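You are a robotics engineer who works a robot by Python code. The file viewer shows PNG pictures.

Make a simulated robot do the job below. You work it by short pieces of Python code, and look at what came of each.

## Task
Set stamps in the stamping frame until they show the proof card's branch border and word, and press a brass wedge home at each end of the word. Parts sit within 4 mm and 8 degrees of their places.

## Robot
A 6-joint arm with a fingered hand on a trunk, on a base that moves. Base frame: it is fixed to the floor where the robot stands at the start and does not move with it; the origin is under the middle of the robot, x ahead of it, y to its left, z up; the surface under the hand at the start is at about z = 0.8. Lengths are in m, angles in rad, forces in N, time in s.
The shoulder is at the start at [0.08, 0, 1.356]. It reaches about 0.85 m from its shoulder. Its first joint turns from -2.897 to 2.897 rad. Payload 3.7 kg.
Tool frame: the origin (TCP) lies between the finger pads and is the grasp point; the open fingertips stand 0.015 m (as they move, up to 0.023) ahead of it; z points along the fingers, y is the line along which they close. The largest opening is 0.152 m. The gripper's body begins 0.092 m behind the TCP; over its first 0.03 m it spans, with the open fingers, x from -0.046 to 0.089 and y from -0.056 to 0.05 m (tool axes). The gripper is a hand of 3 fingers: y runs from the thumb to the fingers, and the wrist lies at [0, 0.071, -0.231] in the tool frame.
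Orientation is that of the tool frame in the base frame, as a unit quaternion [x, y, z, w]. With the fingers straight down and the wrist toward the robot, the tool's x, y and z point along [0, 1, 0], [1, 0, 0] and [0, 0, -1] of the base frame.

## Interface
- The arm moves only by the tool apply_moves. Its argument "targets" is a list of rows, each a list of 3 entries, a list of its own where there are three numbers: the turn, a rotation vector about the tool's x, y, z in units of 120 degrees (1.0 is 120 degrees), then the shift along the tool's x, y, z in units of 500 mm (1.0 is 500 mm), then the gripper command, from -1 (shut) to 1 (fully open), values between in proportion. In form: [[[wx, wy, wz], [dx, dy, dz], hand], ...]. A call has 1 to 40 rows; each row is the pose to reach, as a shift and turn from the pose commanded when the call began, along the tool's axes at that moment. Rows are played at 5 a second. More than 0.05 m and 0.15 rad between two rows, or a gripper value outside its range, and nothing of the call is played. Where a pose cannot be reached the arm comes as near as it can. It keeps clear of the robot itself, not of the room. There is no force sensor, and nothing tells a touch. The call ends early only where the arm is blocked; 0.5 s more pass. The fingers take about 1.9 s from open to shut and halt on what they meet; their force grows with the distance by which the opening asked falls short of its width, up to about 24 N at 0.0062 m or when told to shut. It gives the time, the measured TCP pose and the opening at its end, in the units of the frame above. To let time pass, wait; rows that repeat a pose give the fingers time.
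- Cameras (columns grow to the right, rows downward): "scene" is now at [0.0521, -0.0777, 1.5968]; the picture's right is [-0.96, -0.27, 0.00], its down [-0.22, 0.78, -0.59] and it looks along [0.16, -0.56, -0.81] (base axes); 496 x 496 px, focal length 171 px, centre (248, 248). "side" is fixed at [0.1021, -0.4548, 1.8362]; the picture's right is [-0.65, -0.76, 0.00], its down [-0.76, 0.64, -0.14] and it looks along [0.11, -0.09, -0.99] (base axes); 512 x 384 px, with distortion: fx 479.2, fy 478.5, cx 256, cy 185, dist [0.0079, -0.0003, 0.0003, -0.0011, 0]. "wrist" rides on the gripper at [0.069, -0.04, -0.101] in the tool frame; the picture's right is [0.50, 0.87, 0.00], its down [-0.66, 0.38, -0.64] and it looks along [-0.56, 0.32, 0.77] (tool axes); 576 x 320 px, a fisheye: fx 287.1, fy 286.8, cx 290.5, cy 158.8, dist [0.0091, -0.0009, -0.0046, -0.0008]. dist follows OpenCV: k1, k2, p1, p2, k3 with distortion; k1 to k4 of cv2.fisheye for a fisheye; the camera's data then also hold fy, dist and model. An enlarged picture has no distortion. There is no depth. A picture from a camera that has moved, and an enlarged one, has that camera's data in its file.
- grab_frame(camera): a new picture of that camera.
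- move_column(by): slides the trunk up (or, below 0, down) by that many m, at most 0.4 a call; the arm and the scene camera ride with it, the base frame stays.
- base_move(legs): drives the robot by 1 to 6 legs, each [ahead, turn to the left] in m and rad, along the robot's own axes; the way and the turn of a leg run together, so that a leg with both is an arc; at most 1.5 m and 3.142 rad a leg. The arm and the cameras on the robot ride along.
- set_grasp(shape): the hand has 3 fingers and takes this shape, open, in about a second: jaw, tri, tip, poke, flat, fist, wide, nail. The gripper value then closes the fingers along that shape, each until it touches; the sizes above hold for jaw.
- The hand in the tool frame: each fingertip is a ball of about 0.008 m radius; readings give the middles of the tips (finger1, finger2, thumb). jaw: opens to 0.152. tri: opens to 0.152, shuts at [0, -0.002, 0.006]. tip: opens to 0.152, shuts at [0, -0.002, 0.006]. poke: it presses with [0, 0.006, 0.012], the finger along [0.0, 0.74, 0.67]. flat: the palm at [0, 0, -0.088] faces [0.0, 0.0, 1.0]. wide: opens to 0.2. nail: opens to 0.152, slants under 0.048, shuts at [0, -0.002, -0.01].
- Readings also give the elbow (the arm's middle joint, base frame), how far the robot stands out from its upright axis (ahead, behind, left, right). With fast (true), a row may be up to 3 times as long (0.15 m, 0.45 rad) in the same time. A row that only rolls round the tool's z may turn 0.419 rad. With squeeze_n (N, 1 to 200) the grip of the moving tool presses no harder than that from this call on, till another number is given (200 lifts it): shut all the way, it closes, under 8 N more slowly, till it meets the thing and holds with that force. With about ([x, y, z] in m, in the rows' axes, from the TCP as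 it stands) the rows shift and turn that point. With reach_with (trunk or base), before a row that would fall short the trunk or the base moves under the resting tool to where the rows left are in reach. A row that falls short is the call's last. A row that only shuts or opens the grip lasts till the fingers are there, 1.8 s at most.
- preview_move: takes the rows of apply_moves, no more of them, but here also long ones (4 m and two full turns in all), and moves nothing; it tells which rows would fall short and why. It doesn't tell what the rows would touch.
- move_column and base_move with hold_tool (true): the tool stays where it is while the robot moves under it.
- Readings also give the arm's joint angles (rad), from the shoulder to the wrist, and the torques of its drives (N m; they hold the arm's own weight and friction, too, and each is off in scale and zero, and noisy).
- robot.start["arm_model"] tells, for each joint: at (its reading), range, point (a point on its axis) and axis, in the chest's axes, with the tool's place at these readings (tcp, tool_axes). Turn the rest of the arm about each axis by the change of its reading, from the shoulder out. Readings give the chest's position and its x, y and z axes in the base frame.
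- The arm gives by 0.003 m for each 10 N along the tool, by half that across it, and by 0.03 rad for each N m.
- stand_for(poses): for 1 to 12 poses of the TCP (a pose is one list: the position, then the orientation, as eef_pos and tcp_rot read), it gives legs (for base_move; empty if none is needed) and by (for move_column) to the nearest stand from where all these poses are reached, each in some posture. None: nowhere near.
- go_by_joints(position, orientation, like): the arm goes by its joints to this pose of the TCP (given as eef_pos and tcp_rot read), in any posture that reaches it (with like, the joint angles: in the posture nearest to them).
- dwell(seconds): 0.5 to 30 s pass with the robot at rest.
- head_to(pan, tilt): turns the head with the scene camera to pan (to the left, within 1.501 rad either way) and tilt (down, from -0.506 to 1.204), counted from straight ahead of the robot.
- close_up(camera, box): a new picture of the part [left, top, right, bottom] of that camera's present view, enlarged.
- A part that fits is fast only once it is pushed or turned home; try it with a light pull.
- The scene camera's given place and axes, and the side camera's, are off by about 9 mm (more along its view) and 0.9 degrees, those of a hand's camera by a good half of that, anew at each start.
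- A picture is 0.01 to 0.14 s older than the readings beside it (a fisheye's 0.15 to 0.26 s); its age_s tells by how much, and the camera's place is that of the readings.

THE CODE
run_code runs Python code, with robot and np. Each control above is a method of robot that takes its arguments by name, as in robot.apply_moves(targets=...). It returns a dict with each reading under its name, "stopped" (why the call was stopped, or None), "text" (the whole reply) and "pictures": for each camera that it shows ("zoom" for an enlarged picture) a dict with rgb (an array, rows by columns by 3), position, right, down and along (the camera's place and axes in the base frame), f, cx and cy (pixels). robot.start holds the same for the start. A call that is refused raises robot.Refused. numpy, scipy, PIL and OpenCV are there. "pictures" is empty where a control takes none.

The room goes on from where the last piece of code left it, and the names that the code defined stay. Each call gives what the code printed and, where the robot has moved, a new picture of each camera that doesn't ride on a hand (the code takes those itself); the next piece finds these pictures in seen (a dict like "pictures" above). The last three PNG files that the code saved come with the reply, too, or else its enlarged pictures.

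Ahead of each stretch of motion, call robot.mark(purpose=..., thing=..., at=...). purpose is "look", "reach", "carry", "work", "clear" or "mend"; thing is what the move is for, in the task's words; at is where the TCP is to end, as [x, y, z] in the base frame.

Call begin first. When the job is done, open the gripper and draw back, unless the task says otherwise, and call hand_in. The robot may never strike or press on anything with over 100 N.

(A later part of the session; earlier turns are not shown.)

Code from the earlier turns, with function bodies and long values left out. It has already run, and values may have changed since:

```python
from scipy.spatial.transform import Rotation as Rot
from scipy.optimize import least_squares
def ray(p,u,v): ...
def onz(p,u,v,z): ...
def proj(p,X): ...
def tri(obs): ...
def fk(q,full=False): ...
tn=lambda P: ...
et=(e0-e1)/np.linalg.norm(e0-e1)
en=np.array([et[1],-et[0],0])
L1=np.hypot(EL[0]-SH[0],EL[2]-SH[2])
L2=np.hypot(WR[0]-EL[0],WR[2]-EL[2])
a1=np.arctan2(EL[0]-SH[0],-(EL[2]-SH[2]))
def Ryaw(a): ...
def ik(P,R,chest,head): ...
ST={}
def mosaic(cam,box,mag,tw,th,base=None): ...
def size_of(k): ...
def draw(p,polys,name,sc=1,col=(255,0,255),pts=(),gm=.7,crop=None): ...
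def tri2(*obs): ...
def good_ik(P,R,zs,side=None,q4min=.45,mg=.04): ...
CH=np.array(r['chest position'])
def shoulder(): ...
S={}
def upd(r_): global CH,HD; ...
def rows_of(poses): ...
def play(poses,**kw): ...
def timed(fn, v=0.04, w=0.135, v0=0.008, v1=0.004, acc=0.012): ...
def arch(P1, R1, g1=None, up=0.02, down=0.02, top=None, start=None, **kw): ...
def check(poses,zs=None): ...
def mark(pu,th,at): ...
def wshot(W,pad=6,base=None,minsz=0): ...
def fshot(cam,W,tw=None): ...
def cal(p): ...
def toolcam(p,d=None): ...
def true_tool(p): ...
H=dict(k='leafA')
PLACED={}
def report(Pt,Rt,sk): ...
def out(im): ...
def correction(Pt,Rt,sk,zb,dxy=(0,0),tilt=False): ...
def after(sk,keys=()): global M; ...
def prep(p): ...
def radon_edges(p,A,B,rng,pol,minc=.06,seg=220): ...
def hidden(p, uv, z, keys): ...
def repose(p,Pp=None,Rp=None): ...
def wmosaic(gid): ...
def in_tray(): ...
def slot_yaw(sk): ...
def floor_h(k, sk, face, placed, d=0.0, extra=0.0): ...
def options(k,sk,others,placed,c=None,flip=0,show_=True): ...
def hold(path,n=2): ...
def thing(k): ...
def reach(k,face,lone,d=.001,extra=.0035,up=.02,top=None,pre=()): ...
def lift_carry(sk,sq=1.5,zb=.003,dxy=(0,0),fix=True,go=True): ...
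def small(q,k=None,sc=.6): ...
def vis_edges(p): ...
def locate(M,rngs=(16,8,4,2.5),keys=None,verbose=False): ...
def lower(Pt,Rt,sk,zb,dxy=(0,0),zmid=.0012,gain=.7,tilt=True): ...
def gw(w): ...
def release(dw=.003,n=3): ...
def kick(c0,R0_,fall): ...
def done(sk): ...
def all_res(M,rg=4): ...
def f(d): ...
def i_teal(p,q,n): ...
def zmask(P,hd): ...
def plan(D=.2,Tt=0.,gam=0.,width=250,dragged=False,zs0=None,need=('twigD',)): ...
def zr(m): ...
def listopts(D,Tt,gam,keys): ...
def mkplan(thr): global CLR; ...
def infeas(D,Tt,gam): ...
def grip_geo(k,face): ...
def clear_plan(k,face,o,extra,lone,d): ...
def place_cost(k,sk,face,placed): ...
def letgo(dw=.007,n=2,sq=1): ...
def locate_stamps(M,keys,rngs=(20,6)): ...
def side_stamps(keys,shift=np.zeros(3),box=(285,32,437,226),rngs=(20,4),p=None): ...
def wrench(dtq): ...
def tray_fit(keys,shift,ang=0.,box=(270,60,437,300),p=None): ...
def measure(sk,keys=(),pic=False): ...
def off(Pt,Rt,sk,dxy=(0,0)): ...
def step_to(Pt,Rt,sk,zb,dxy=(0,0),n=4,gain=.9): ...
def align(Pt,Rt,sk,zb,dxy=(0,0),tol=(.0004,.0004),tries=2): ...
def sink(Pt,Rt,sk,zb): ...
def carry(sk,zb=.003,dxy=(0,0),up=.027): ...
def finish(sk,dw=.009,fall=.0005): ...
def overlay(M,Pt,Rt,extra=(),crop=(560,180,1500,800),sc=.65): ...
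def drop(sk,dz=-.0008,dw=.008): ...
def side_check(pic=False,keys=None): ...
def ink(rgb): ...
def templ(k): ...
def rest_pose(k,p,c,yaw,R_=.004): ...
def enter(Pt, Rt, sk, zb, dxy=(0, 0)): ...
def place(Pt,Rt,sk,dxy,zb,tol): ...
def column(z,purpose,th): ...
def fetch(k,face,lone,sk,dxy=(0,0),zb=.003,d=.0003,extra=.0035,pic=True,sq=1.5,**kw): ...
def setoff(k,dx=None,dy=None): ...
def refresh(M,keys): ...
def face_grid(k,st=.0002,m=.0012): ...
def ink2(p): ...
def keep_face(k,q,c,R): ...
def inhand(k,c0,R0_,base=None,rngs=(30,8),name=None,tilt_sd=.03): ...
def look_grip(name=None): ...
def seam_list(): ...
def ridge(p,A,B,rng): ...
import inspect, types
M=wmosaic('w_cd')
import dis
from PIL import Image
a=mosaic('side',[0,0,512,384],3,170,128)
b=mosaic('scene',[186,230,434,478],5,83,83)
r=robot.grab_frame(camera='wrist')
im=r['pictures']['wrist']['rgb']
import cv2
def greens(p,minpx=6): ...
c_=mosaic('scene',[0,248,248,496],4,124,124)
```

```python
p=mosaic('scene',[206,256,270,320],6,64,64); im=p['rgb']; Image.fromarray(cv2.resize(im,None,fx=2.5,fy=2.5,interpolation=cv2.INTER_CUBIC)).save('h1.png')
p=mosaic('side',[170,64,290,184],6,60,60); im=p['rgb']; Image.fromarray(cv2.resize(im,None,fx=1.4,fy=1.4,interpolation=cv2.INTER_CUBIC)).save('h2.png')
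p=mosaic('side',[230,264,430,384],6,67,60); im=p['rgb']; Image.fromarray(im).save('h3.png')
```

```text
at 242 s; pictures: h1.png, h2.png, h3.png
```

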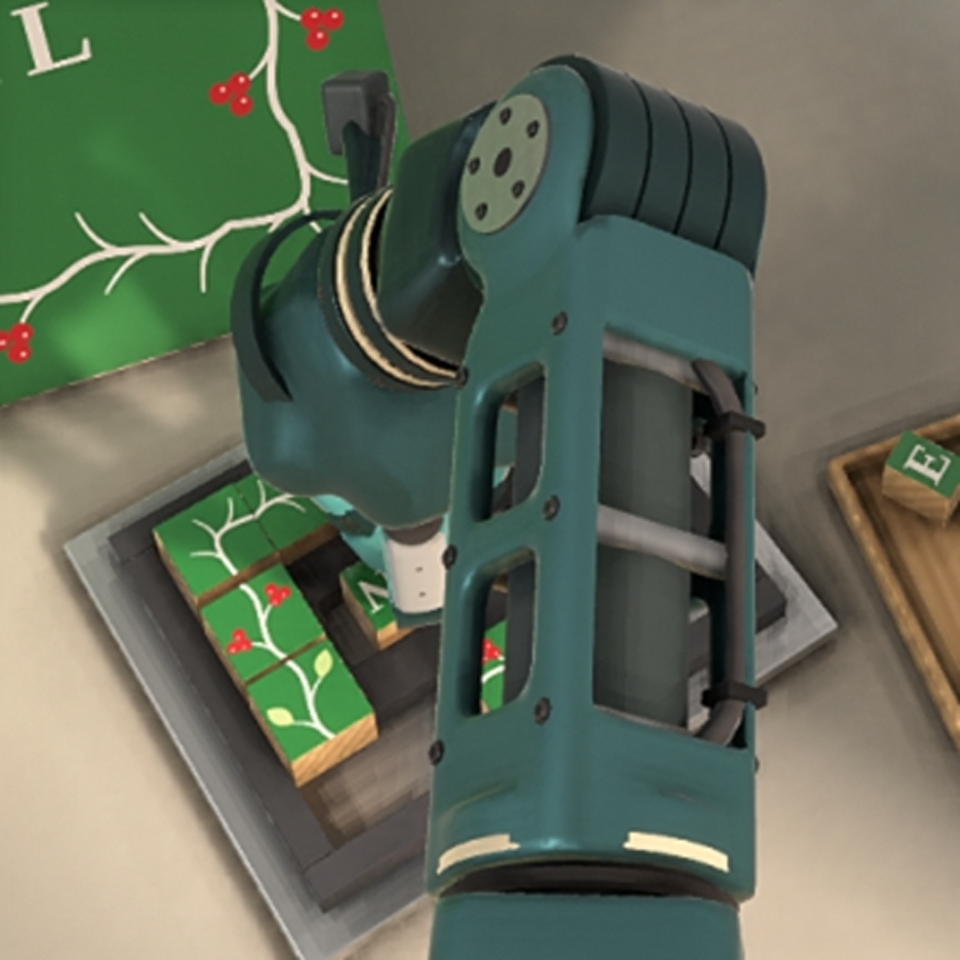

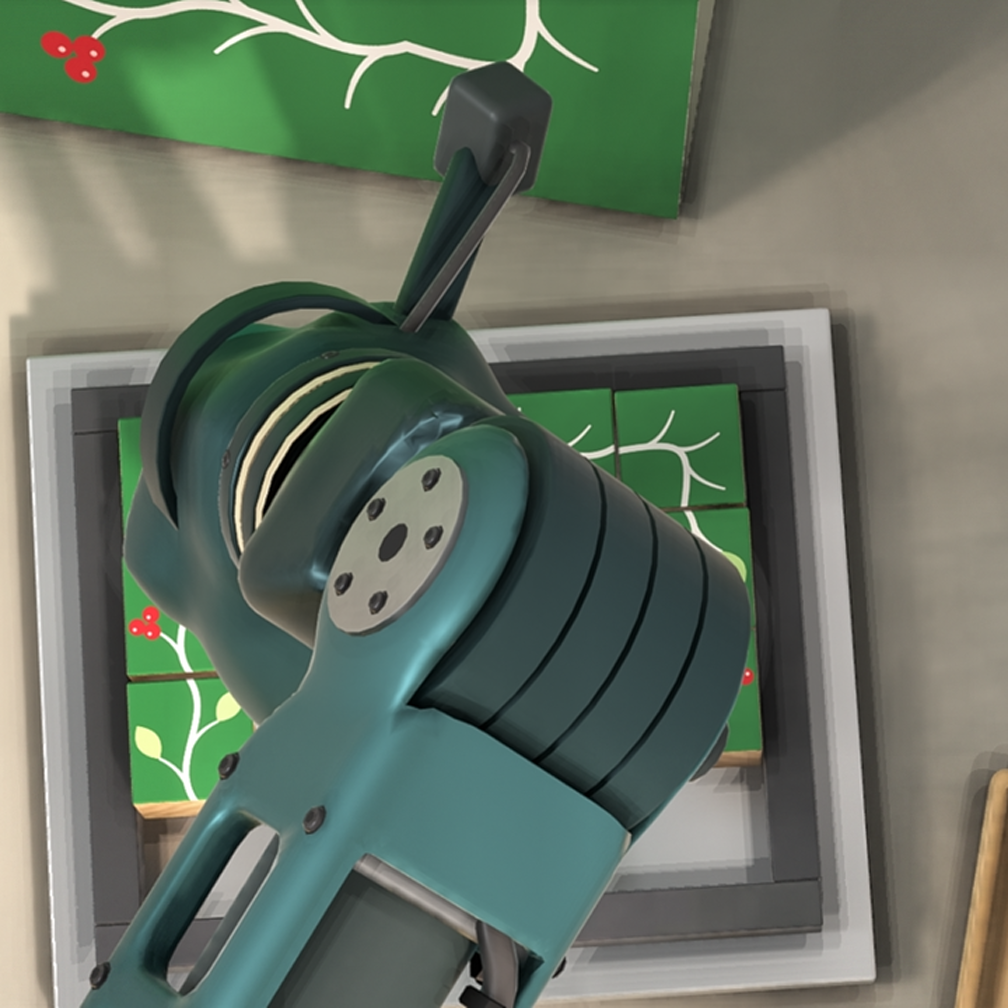

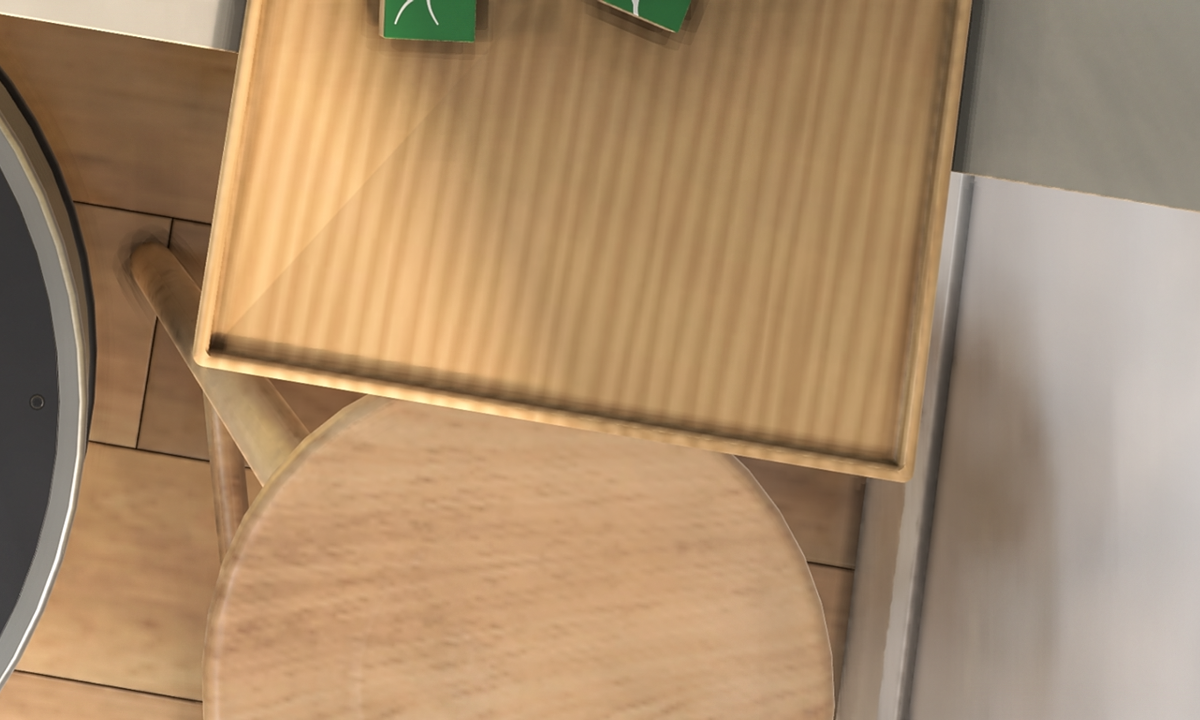

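```python
def ortho(p,z,t0=.5,t1=-.9,n0=.9,n1=-.5,px=.002):
    T_,N_=np.meshgrid(np.arange(t0,t1,-px),np.arange(n0,n1,-px))
    P_=T_[...,None]*np.r_[et[:2],0]+N_[...,None]*np.r_[en[:2],0]+[0,0,z]
    uv=np.array(proj(cal(p) if False else p,P_.reshape(-1,3)))
    if uv.shape[0]==2: uv=uv.T
    uv=uv[:,:2].reshape(*T_.shape,2).astype(np.float32)
    im=cv2.remap(p['rgb'],uv[...,0],uv[...,1],cv2.INTER_LINEAR)
    for t in np.arange(np.ceil(t1*10),np.floor(t0*10)+1)/10:
        x=int((t0-t)/px); cv2.line(im,(x,0),(x,8),(255,0,0)); cv2.putText(im,'%.1f'%t,(x-12,22),0,.4,(255,0,0))
    for n in np.arange(np.ceil(n1*10),np.floor(n0*10)+1)/10:
        y=int((n0-n)/px); cv2.line(im,(0,y),(8,y),(255,0,0)); cv2.putText(im,'%.1f'%n,(10,y+4),0,.4,(255,0,0))
    return im
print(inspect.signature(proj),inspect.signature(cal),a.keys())
Image.fromarray(np.hstack([ortho(a,0),ortho(b,0)])).save('o1.png')
```

```text
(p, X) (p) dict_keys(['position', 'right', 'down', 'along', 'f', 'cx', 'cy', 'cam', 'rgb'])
at 242 s; pictures: o1.png
```

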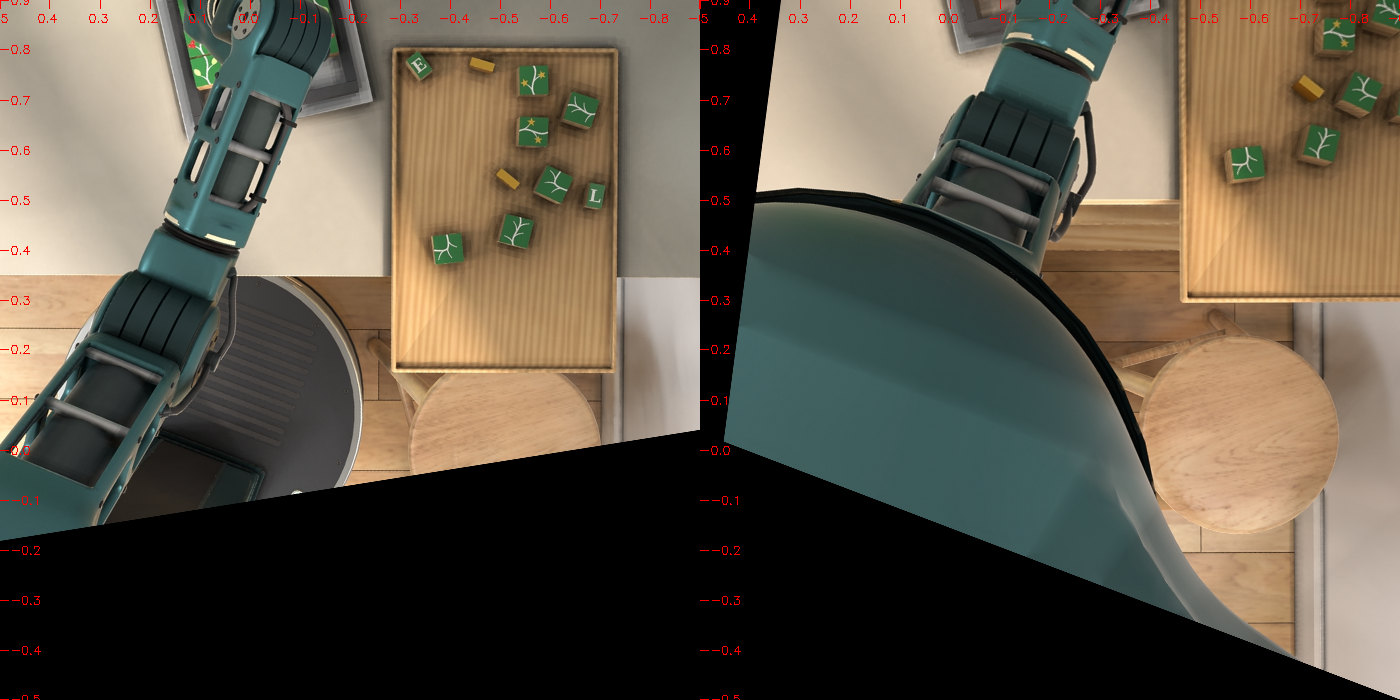

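```python
H['k']=None; ST['O']['lost']=True; ST['O']['c']=np.array([-3.,-3.,0.])
E3=np.r_[et[:2],0]; N3=np.r_[en[:2],0]
def TN(t,n,z): return t*E3+n*N3+np.array([0,0,z])
Rl=Ryaw(np.radians(103)); ax=np.cross([0,0,-1.],-E3); Rl=Rot.from_rotvec(ax*np.radians(24)).as_matrix()@Rl
Pl=TN(-.50,.205,.90)
print('tool z',tn(Rl[:,2]),'cam',tn(Pl+Rl@[.069,-.04,-.101]),'along',tn(Rl@[-.56,.32,.77]))
path=arch(Pl,Rl,g1=.6,up=.02,down=.001,top=.905); print(check(path),len(path))
for P_,R_,g_ in path: print(np.round(tn(P_),3),round(g_,2))
```

```text
tool z [-0.4067 -0.     -0.9135] cam [-0.5317  0.2082  1.0247] along [ 0.2757 -0.0222 -0.9656]
rows 18 margin 0.433 q4 1.32 elbow z 1.057 step 0.13
True 18
[-0.111  0.626  0.868] -1.0
[-0.121  0.615  0.884] -0.96
[-0.145  0.59   0.891] -0.86
[-0.171  0.562  0.895] -0.76
[-0.197  0.533  0.898] -0.65
[-0.223  0.505  0.901] -0.54
[-0.249  0.477  0.902] -0.43
[-0.275  0.448  0.904] -0.32
[-0.302  0.42   0.905] -0.22
[-0.328  0.391  0.906] -0.11
[-0.354  0.363  0.906] -0.0
[-0.38   0.335  0.906] 0.11
[-0.406  0.306  0.907] 0.22
[-0.433  0.278  0.906] 0.32
[-0.459  0.25   0.906] 0.43
[-0.481  0.226  0.904] 0.52
[-0.495  0.211  0.903] 0.58
[-0.5    0.205  0.9  ] 0.6
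at 242 s; pictures: none, as the robot has not moved
```

```python
mark('look','letter stamp O',Pl); play(hold(path,2))
r=robot.grab_frame(camera='wrist'); W0=r['pictures']['wrist']; im=W0['rgb']
Image.fromarray(cv2.resize(im,None,fx=2.5,fy=2.5,interpolation=cv2.INTER_CUBIC)).save('w_full.png')
```

```text
t 247.3 P [-0.246  -0.481   0.9009] err mm [-1.3  0.8  0.9] rot err deg [-0.09 -0.22 -0.04] q [ 1.323  0.243  0.     1.559  0.752 -1.19   1.738] zs 1.3963 w 0.1201 tip r [69.6 69.6 69.4] z [6.9 5.8 6.2]
at 247 s; pictures: scene, side, w_full.png
```

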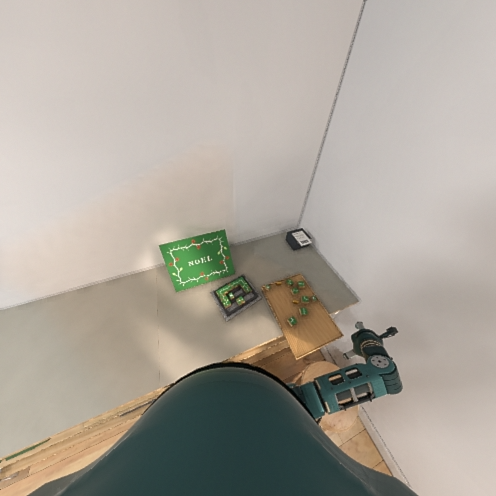

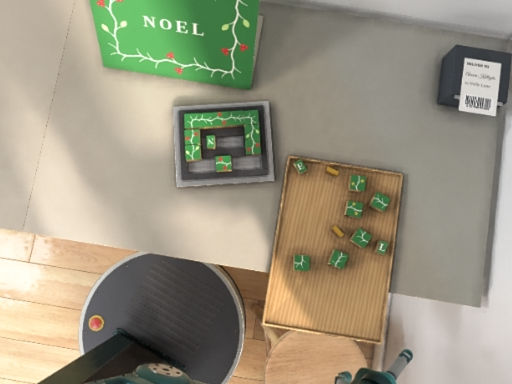

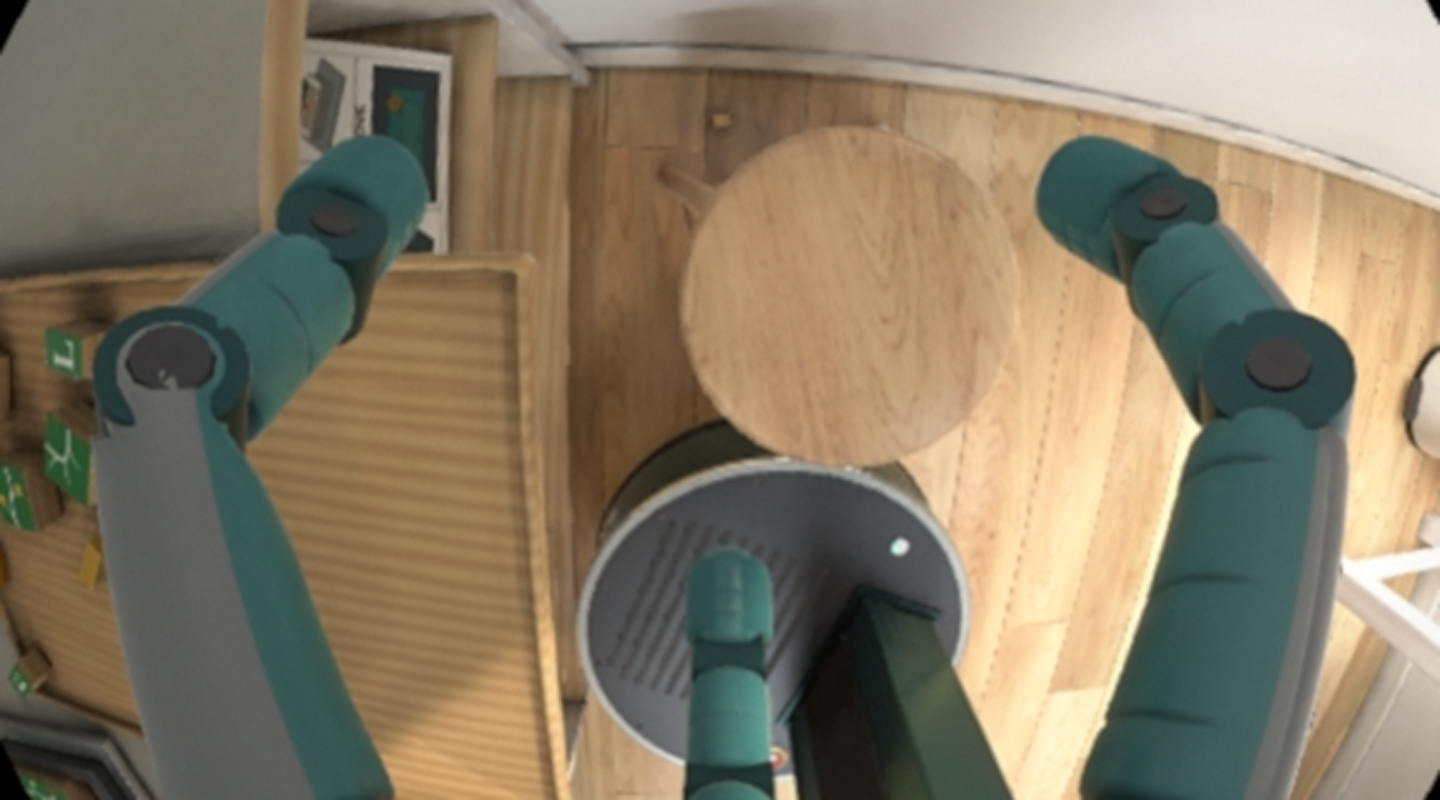

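```python
z1=robot.close_up(camera='wrist',box=[268,33,308,63])['pictures']['zoom']; print({k:v for k,v in z1.items() if k!='rgb'},z1['rgb'].shape)
Image.fromarray(cv2.resize(z1['rgb'],None,fx=2,fy=2,interpolation=cv2.INTER_CUBIC)).save('z1.png')
MW=wmosaic('w_floor'); out(draw(MW,[],None,.8)); print(MW['rgb'].shape,MW['f'],MW['cx'],MW['cy'])
r=robot.grab_frame(camera='side'); print(r.get('clock'))
```

```text
{'position': array([-0.268 , -0.505 ,  1.0247]), 'right': array([-0.6777,  0.7351,  0.0126]), 'down': array([0.709 , 0.6489, 0.2761]), 'along': array([ 0.1949,  0.1961, -0.961 ]), 'f': 2148.7, 'cx': 307.6, 'cy': 1164.9, 'age_s': 0.226} (576, 576, 3)
(1026, 2070, 3) 900.0 1035.0 648.0
None
at 247 s; pictures: z1.png, v106.png
```

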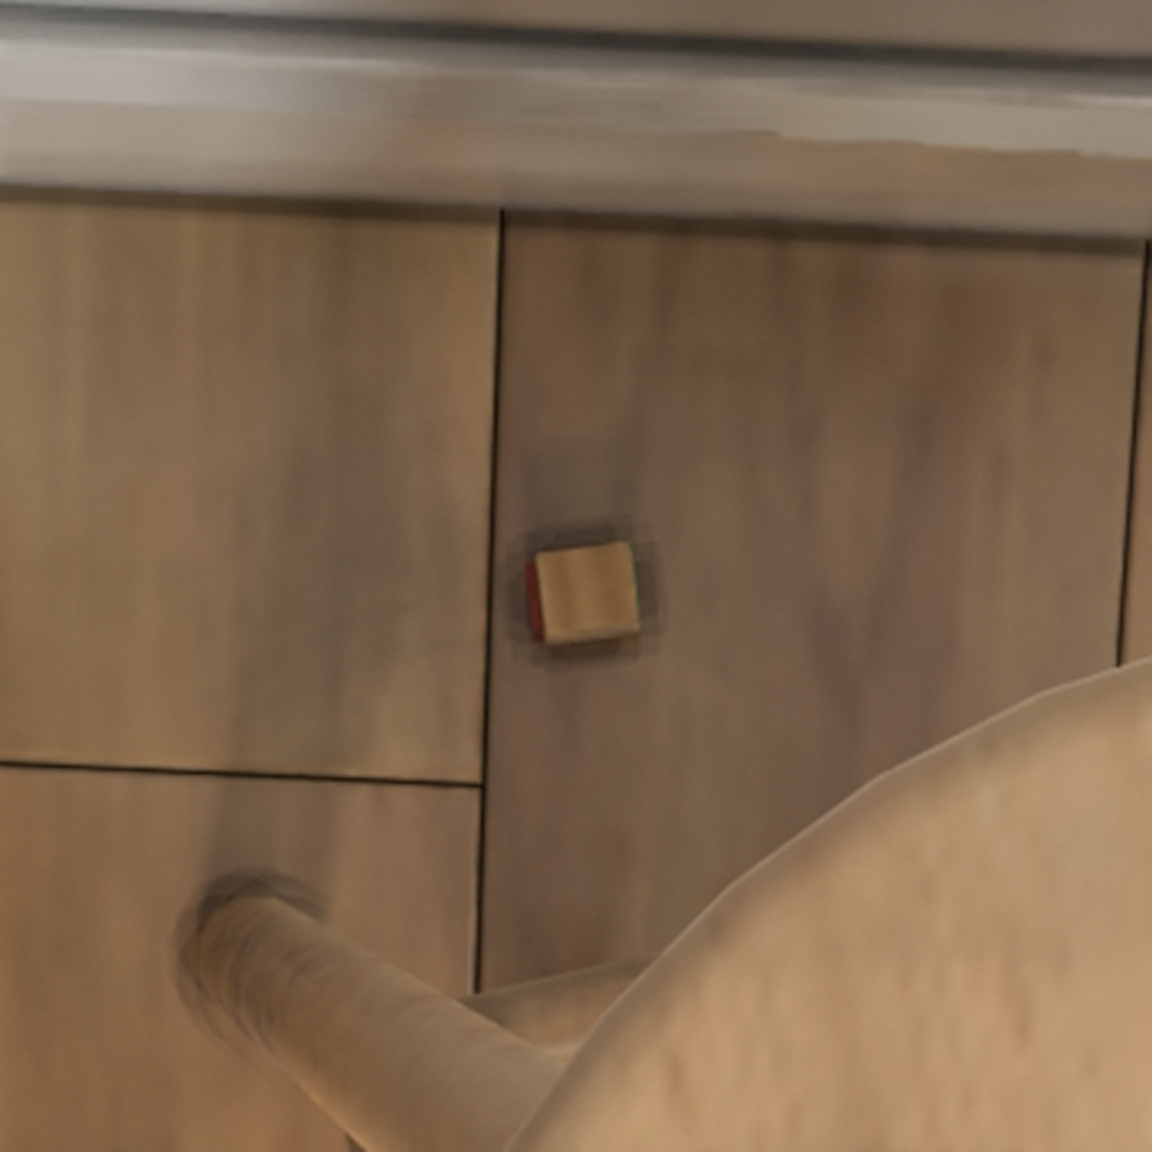

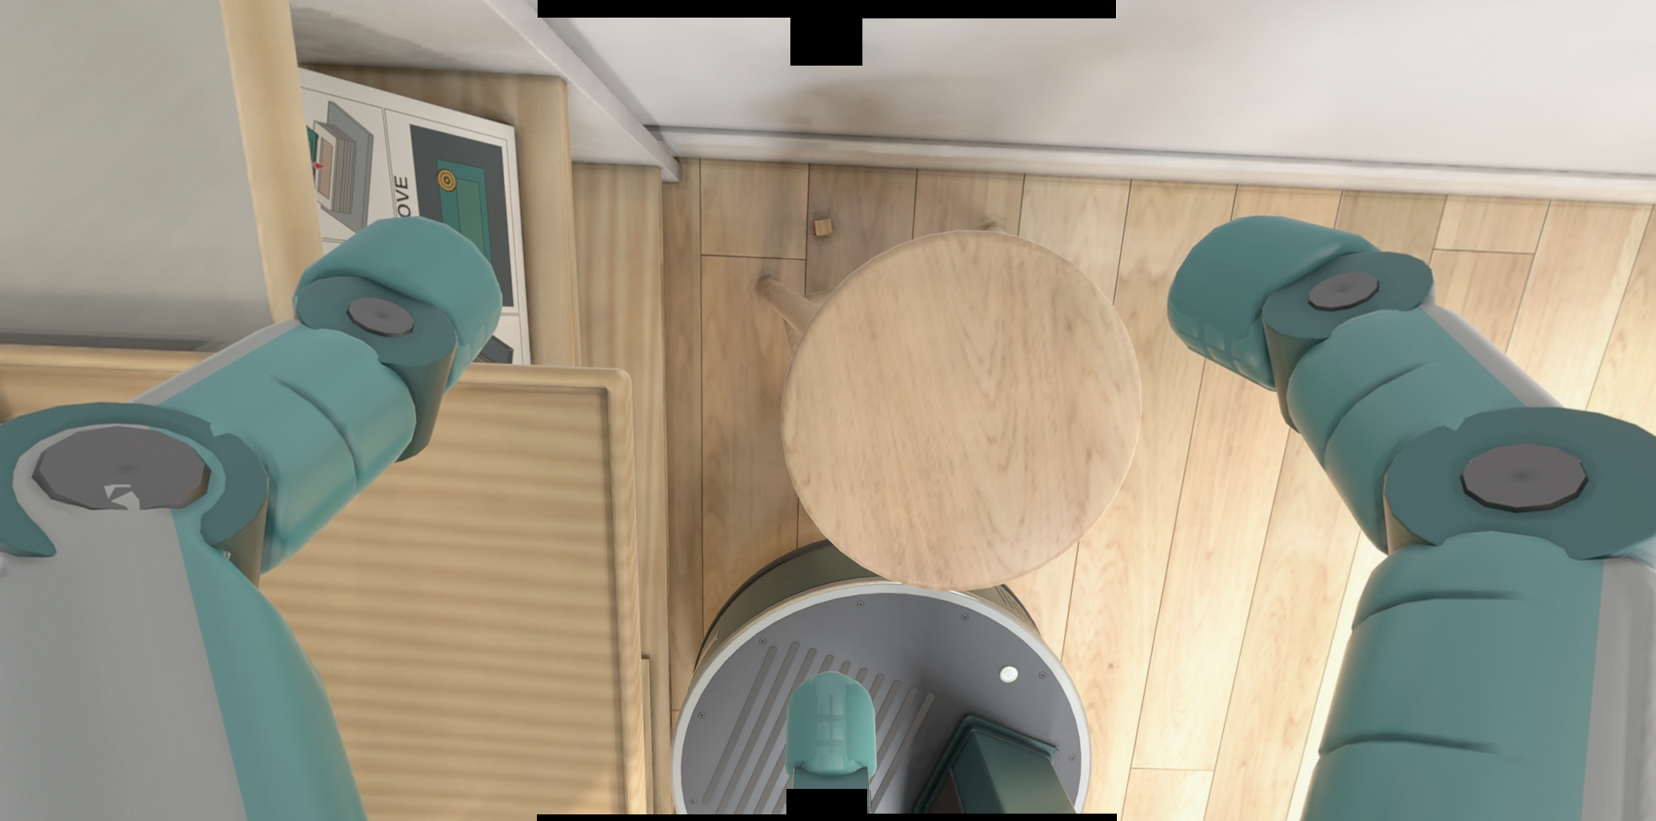

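```python
import time
print(robot.start['arm_model'])
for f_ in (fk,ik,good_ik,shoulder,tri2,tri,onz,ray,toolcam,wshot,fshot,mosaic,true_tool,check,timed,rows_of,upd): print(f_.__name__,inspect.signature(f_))
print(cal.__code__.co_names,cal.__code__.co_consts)
for nm,p in (('a',a),('b',b),('MW',MW)):
    q=cal(p); print(nm,np.round(tn(p['position']),4),np.round(tn(q['position']),4),np.round(p['along'],4),np.round(q['along'],4))
a2=mosaic('side',[60,224,440,384],4,127,80); out(draw(a2,[],None,1.))
b2=mosaic('scene',[260,310,420,470],6,80,80); out(draw(b2,[],None,1.))
```

```text
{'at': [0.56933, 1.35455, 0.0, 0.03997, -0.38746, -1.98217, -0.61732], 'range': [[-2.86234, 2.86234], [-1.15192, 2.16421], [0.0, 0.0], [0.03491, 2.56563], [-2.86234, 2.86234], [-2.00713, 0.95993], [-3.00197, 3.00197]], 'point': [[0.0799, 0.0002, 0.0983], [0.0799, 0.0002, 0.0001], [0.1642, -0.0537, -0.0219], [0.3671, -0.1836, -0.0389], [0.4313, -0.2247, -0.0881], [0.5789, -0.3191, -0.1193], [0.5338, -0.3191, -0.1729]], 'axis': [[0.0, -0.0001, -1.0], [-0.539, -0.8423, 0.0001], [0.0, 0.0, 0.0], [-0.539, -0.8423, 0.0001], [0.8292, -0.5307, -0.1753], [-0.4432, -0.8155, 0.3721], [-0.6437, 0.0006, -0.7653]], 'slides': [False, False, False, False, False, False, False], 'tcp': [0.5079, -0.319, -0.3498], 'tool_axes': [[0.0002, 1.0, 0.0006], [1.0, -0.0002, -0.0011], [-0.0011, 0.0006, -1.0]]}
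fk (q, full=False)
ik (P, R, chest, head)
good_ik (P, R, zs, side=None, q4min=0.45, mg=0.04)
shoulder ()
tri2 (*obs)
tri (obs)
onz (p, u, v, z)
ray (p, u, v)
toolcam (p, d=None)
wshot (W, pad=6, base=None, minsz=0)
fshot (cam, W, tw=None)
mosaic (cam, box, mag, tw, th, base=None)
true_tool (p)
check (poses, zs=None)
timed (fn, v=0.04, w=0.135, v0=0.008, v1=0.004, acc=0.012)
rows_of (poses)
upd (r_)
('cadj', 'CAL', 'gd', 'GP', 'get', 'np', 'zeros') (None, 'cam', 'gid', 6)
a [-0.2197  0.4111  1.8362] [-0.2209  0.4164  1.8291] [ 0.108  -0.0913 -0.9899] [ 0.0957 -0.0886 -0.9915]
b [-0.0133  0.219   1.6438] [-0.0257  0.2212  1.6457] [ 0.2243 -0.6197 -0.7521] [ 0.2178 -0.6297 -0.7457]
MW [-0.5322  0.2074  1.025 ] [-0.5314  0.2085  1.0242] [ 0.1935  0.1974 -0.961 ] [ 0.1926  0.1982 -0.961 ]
at 247 s; pictures: v107.png, v108.png
```

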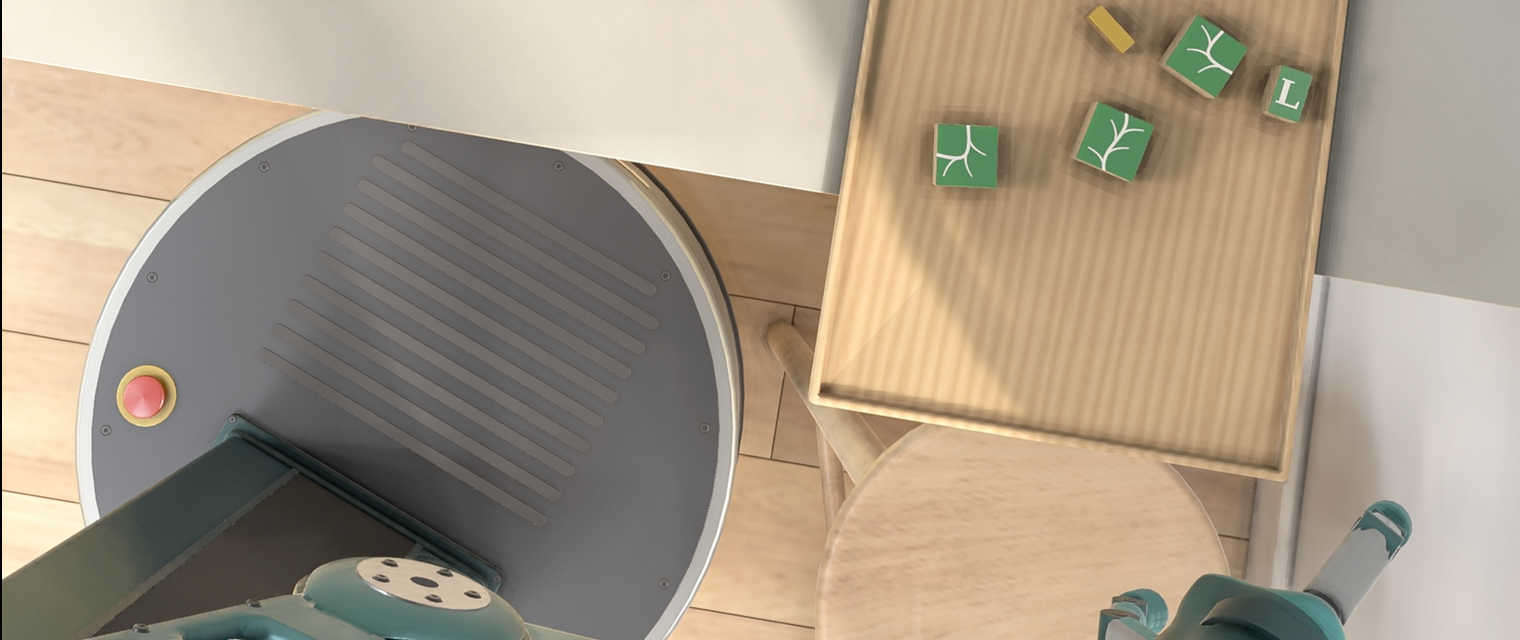

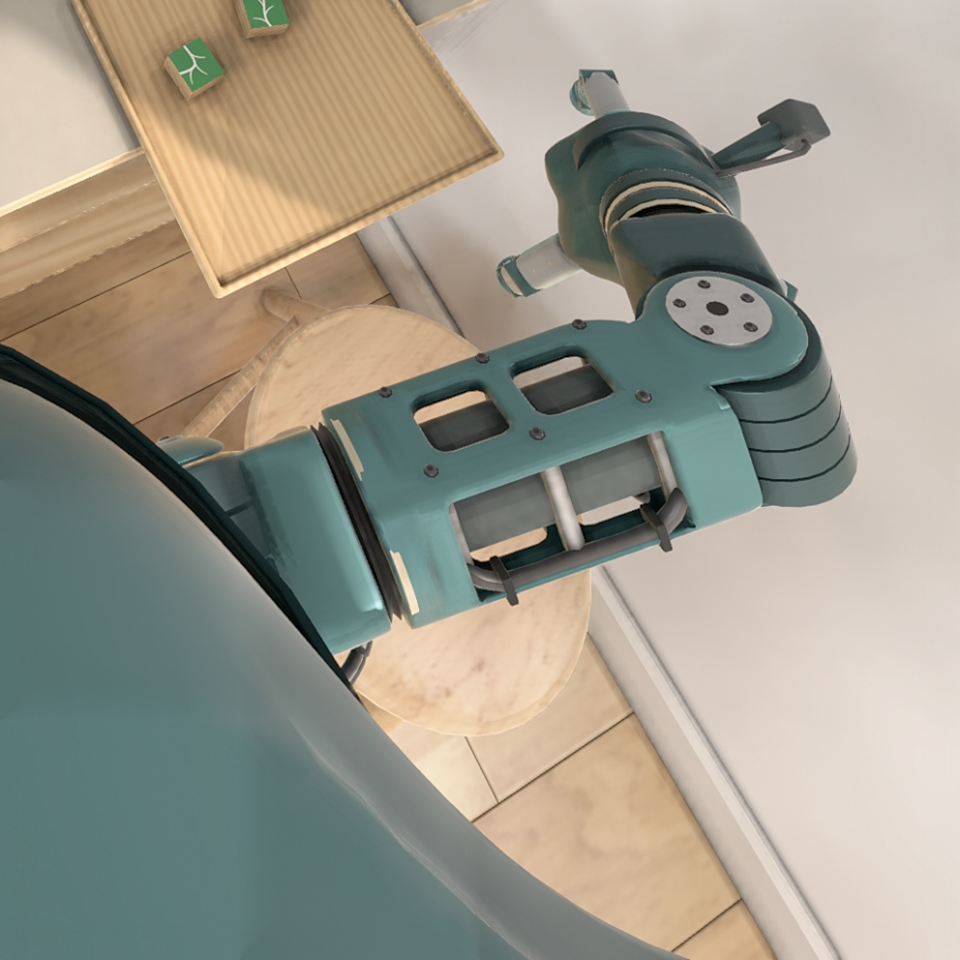

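```python
def TNZ(P): return np.array([P[0]*et[0]+P[1]*et[1],P[0]*en[0]+P[1]*en[1],P[2]])
cw_,ca2,cb,ca=cal(MW),cal(a2),cal(b),cal(a)
# seat outline points (wrist mosaic shown at 0.8)
seatW=np.array([(782,415),(800,335),(850,277),(900,243),(965,230),(1030,243),(1090,285),(1125,335),(1141,400),(1132,465),(1095,530),(1030,577),(965,590),(895,580),(835,543),(795,480)])/.8
seatB=np.array([(575,780),(581,715),(620,672),(680,655),(740,675),(800,735),(845,810),(862,890),(852,965),(810,1005),(770,1012),(720,1000),(672,975),(620,912),(585,840)])
seatA=np.array([(815,600),(828,540),(862,478),(920,428),(1170,470),(1210,520),(1228,565)])
def rs(x):
    o=[]
    for p,pts in ((cw_,seatW),(cb,seatB),(ca2,seatA)):
        for u,v in pts: q=TNZ(onz(p,u,v,x[2])); o.append(np.hypot(q[0]-x[0],q[1]-x[1])-x[3])
    return np.array(o)
s=least_squares(rs,[-.43,.06,.45,.15],loss='soft_l1',f_scale=.004); print('seat',s.x.round(3),(rs(s.x)*1000).round(0))
g0=lambda p,u,v,z=0:TNZ(onz(p,u,v,z)).round(3)
print('O',g0(cw_,822.5/.8,227/.8,.0165))
print('foot wall-bench',g0(cw_,766/.8,286/.8),g0(cb,596,651))
print('foot wall-front',g0(cw_,992/.8,230/.8))
print('foot robot-bench',g0(ca2,780,335))
print('skirting foot',g0(cw_,700/.8,158/.8),g0(cw_,1024/.8,174/.8),g0(cw_,1440/.8,194/.8),g0(cb,900,995),g0(ca2,1252,540))
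print('end panel foot',g0(cw_,680/.8,181/.8),g0(cw_,680/.8,158/.8))
print('plank',g0(cw_,806/.8,260/.8),g0(cw_,701/.8,255/.8),g0(cb,611,625))
for z in (.05,.08,.1,.12,.15): print('low shelf edge z',z,g0(cw_,662/.8,168/.8,z),g0(cw_,668/.8,600/.8,z),g0(cb,450,600,z))
for z in (.3,.35,.4,.45,.5): print('mid shelf edge z',z,g0(cw_,567/.8,78/.8,z),g0(cw_,580/.8,360/.8,z))
print('bench edge',g0(cw_,290/.8,0,.78),g0(cw_,222/.8,0,.806))
for z in (.25,.28,.3,.32): print('base top z',z,[g0(ca2,u,v,z) for u,v in ((80,430),(735,400),(330,113))],[g0(cw_,u/.8,v/.8,z) for u,v in ((675,760),(880,585),(1090,750))])
print('chest',TNZ(CH),'shoulder',shoulder())
```

```text
seat [-0.448  0.089  0.443  0.146] [-0.  2. -0.  2.  1. -1. -3. -2.  0.  2.  4.  3. -1. -1. -2. -2.  2.  7.  1. -0. -2. -8. -3.  1.  6.  3. -1. -4. -2. -4. -0. -1. -1.  0.  1. -1.  2.  2.]
O [-0.638  0.205  0.016]
foot wall-bench [-0.562  0.279  0.   ] [-0.558  0.277  0.   ]
foot wall-front [-0.645 -0.021  0.   ]
foot robot-bench [-0.262  0.199  0.   ]
skirting foot [-0.716  0.366  0.   ] [-0.714 -0.056  0.   ] [-0.712 -0.612  0.   ] [-0.714 -0.199  0.   ] [-0.72   0.085  0.   ]
end panel foot [-0.688  0.392  0.   ] [-0.715  0.392  0.   ]
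plank [-0.597  0.226  0.   ] [-0.598  0.366  0.   ] [-0.602  0.299  0.   ]
low shelf edge z 0.05 [-0.694  0.405  0.05 ] [-0.122  0.411  0.05 ] [-0.359  0.422  0.05 ]
low shelf edge z 0.08 [-0.689  0.399  0.08 ] [-0.134  0.405  0.08 ] [-0.353  0.418  0.08 ]
low shelf edge z 0.1 [-0.686  0.395  0.1  ] [-0.143  0.401  0.1  ] [-0.349  0.416  0.1  ]
low shelf edge z 0.12 [-0.682  0.391  0.12 ] [-0.151  0.397  0.12 ] [-0.345  0.413  0.12 ]
low shelf edge z 0.15 [-0.677  0.385  0.15 ] [-0.164  0.39   0.15 ] [-0.338  0.409  0.15 ]
mid shelf edge z 0.3 [-0.722  0.437  0.3  ] [-0.477  0.439  0.3  ]
mid shelf edge z 0.35 [-0.709  0.421  0.35 ] [-0.481  0.423  0.35 ]
mid shelf edge z 0.4 [-0.696  0.405  0.4  ] [-0.485  0.407  0.4  ]
mid shelf edge z 0.45 [-0.683  0.389  0.45 ] [-0.488  0.391  0.45 ]
mid shelf edge z 0.5 [-0.669  0.374  0.5  ] [-0.492  0.375  0.5  ]
bench edge [-0.612  0.364  0.78 ] [-0.603  0.365  0.806]
base top z 0.25 [array([0.283, 0.07 , 0.25 ]), array([-0.229,  0.173,  0.25 ]), array([0.133, 0.347, 0.25 ])] [array([0.007, 0.366, 0.25 ]), array([-0.232,  0.126,  0.25 ]), array([-0.022, -0.147,  0.25 ])]
base top z 0.28 [array([0.274, 0.076, 0.28 ]), array([-0.229,  0.178,  0.28 ]), array([0.127, 0.348, 0.28 ])] [array([-0.014,  0.36 ,  0.28 ]), array([-0.244,  0.129,  0.28 ]), array([-0.042, -0.133,  0.28 ])]
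base top z 0.3 [array([0.268, 0.081, 0.3  ]), array([-0.228,  0.181,  0.3  ]), array([0.122, 0.349, 0.3  ])] [array([-0.028,  0.356,  0.3  ]), array([-0.251,  0.131,  0.3  ]), array([-0.055, -0.124,  0.3  ])]
base top z 0.32 [array([0.261, 0.085, 0.32 ]), array([-0.228,  0.184,  0.32 ]), array([0.118, 0.35 , 0.32 ])] [array([-0.042,  0.352,  0.32 ]), array([-0.259,  0.134,  0.32 ]), array([-0.068, -0.115,  0.32 ])]
chest [0.0273 0.1094 1.3963] shoulder [ 0.1193 -0.1402  0.    ]
at 247 s; pictures: none, as the robot has not moved
```

```python
STOOL=dict(c=s.x[:2].copy(),z=s.x[2],r=s.x[3]); O_floor=g0(cw_,822.5/.8,227/.8,.0165)
PICS={'a':(a,np.array([0.031,0.393,0,1.286,0.661,-1.45,1.89])),'b':(b,np.array([0.031,0.393,0,1.286,0.661,-1.45,1.89])),'a2':(a2,S['q'].copy()),'b2':(b2,S['q'].copy())}; CH0=CH.copy()
print(in_tray())
oth=[k for k in in_tray() if k!='O']
for k,s2 in (('E','E'),('L','L')):
    print(k); options(k,s2,[o for o in oth if o!=k],PLACED)
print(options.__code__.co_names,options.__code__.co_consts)
```

```text
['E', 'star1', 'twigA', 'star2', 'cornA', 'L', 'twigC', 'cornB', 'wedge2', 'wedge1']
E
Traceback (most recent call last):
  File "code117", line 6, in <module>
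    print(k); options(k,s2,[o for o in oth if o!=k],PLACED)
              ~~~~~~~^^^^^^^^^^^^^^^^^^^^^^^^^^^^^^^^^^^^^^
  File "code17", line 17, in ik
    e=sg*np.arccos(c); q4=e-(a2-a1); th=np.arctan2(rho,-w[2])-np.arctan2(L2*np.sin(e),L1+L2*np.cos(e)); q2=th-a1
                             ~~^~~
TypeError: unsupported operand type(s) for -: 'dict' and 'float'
at 247 s; pictures: none, as the robot has not moved
```

```python
mine={'names','n','p','s2','k','M','f_','r','im','a','b','c_','E3','N3','TN','Rl','ax','Pl','path','P_','R_','g_','W0','z1','MW','nm','q','a2','b2','cw_','ca2','cb','ca','s','g0','z','oth','rs','ortho','greens','TNZ','time','dis','types','inspect','Image','STOOL','PICS','CH0','u','v'}
def gl(code):
    o=set(i.argval for i in dis.get_instructions(code) if i.opname in('LOAD_GLOBAL','LOAD_NAME'))
    for c in code.co_consts:
        if isinstance(c,types.CodeType): o|=gl(c)
    return o
for n_,v_ in list(globals().items()):
    f2=getattr(v_,'__wrapped__',v_)
    if isinstance(f2,types.FunctionType) and f2.__globals__ is globals():
        x_=gl(f2.__code__)&mine
        if x_: print(n_,x_)
print(a1,L1,L2, gl(ik.__code__))
am=robot.start['arm_model']; pts_=np.array(am['point']); print(pts_)
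dis.dis(ik)
```

```text
sin + NULL|self)
              LOAD_FAST               13 (e)
              CALL                     1
              BINARY_OP                5 (*)
              LOAD_GLOBAL             20 (L1)
              LOAD_GLOBAL             22 (L2)
              LOAD_GLOBAL              4 (np)
              LOAD_ATTR               35 (cos + NULL|self)
              LOAD_FAST               13 (e)
              CALL                     1
              BINARY_OP                5 (*)
              BINARY_OP                0 (+)
              CALL                     2
              BINARY_OP               10 (-)
              STORE_FAST_LOAD_FAST   255 (th, th)
              LOAD_GLOBAL             30 (a1)
              BINARY_OP               10 (-)
              STORE_FAST              16 (q2)

 18           LOAD_GLOBAL              1 (Rz + NULL)
              LOAD_FAST                7 (q1)
              UNARY_NEGATIVE
              CALL                     1
              LOAD_GLOBAL             37 (Ry + NULL)
              LOAD_FAST               16 (q2)
              LOAD_FAST               14 (q4)
              BINARY_OP                0 (+)
              UNARY_NEGATIVE
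              CALL                     1
              BINARY_OP                4 (@)
              LOAD_ATTR                2 (T)
              LOAD_FAST                1 (R)
              BINARY_OP                4 (@)
              LOAD_GLOBAL             38 (RT0)
              LOAD_ATTR                2 (T)
              BINARY_OP                4 (@)
              STORE_FAST              17 (M)

 19           LOAD_CONST               4 ((1, -1))
              GET_ITER
      L3:     EXTENDED_ARG             1
              FOR_ITER               366 (to L5)
              STORE_FAST              18 (s2)

 20           LOAD_FAST               18 (s2)
              LOAD_GLOBAL              4 (np)
              LOAD_ATTR               27 (arccos + NULL|self)
              LOAD_GLOBAL              4 (np)
              LOAD_ATTR               41 (clip + NULL|self)
              LOAD_FAST               17 (M)
              LOAD_CONST               5 ((2, 2))
              BINARY_SUBSCR
              LOAD_CONST               6 (-1)
              LOAD_CONST               1 (1)
              CALL                     3
              CALL                     1
              BINARY_OP                5 (*)
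              STORE_FAST              19 (b)
              LOAD_GLOBAL              4 (np)
              LOAD_ATTR               13 (arctan2 + NULL|self)
              LOAD_FAST               18 (s2)
              LOAD_FAST               17 (M)
              LOAD_CONST               7 ((1, 2))
              BINARY_SUBSCR
              BINARY_OP                5 (*)
              LOAD_FAST               18 (s2)
              LOAD_FAST               17 (M)
              LOAD_CONST               8 ((0, 2))
              BINARY_SUBSCR
              BINARY_OP                5 (*)
              CALL                     2
              STORE_FAST              20 (al)
              LOAD_GLOBAL              4 (np)
              LOAD_ATTR               13 (arctan2 + NULL|self)
              LOAD_FAST               18 (s2)
              LOAD_FAST               17 (M)
              LOAD_CONST               9 ((2, 1))
              BINARY_SUBSCR
              BINARY_OP                5 (*)
              LOAD_FAST               18 (s2)
              UNARY_NEGATIVE
              LOAD_FAST               17 (M)
              LOAD_CONST              10 ((2, 0))
              BINARY_SUBSCR
              BINARY_OP                5 (*)
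              CALL                     2
              STORE_FAST              21 (ga)

 21           LOAD_GLOBAL              4 (np)
              LOAD_ATTR               43 (array + NULL|self)
              LOAD_FAST                7 (q1)
              LOAD_FAST               16 (q2)
              LOAD_CONST               2 (0)
              LOAD_FAST               14 (q4)
              LOAD_FAST               20 (al)
              UNARY_NEGATIVE
              LOAD_FAST               19 (b)
              UNARY_NEGATIVE
              LOAD_FAST               21 (ga)
              UNARY_NEGATIVE
              BUILD_LIST               7
              CALL                     1
              STORE_FAST              22 (q)

 22           LOAD_GLOBAL              4 (np)
              LOAD_ATTR               45 (minimum + NULL|self)
              LOAD_FAST               22 (q)
              LOAD_GLOBAL             46 (RNG)
              LOAD_CONST               0 (None)
              LOAD_CONST               0 (None)
              BUILD_SLICE              2
              LOAD_CONST               2 (0)
              BUILD_TUPLE              2
              BINARY_SUBSCR
              BINARY_OP               10 (-)
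              LOAD_GLOBAL             46 (RNG)
              LOAD_CONST               0 (None)
              LOAD_CONST               0 (None)
              BUILD_SLICE              2
              LOAD_CONST               1 (1)
              BUILD_TUPLE              2
              BINARY_SUBSCR
              LOAD_FAST               22 (q)
              BINARY_OP               10 (-)
              CALL                     2
              STORE_FAST              23 (m)
              LOAD_CONST              11 (9)
              LOAD_FAST               23 (m)
              LOAD_CONST               3 (2)
              STORE_SUBSCR

 23           LOAD_FAST               23 (m)
              LOAD_ATTR               49 (min + NULL|self)
              CALL                     0
              LOAD_CONST               2 (0)
              COMPARE_OP             148 (bool(>))
              POP_JUMP_IF_TRUE         2 (to L4)
              JUMP_BACKWARD          229 (to L3)

 24   L4:     LOAD_FAST_LOAD_FAST     36 (chest, Rb)
              LOAD_GLOBAL             10 (SH)
              LOAD_GLOBAL              1 (Rz + NULL)
              LOAD_FAST                7 (q1)
              UNARY_NEGATIVE
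              CALL                     1
              LOAD_GLOBAL              4 (np)
              LOAD_ATTR               43 (array + NULL|self)
              LOAD_GLOBAL             20 (L1)
              LOAD_GLOBAL              4 (np)
              LOAD_ATTR               33 (sin + NULL|self)
              LOAD_FAST               15 (th)
              CALL                     1
              BINARY_OP                5 (*)
              LOAD_CONST               2 (0)
              LOAD_GLOBAL             20 (L1)
              UNARY_NEGATIVE
              LOAD_GLOBAL              4 (np)
              LOAD_ATTR               35 (cos + NULL|self)
              LOAD_FAST               15 (th)
              CALL                     1
              BINARY_OP                5 (*)
              BUILD_LIST               3
              CALL                     1
              BINARY_OP                4 (@)
              BINARY_OP                0 (+)
              BINARY_OP                4 (@)
              BINARY_OP                0 (+)
              STORE_FAST              24 (el)
              LOAD_FAST               11 (out)
              LOAD_ATTR               51 (append + NULL|self)
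              LOAD_FAST               22 (q)
              LOAD_FAST               23 (m)
              LOAD_ATTR               49 (min + NULL|self)
              CALL                     0
              LOAD_FAST               24 (el)
              LOAD_FAST                9 (D)
              BUILD_TUPLE              4
              CALL                     1
              POP_TOP
              EXTENDED_ARG             1
              JUMP_BACKWARD          369 (to L3)

 19   L5:     END_FOR
              POP_TOP
              EXTENDED_ARG             2
              JUMP_BACKWARD          592 (to L2)

 16   L6:     END_FOR
              POP_TOP

 25           LOAD_FAST               11 (out)
              RETURN_VALUE
at 247 s; pictures: none, as the robot has not moved
```

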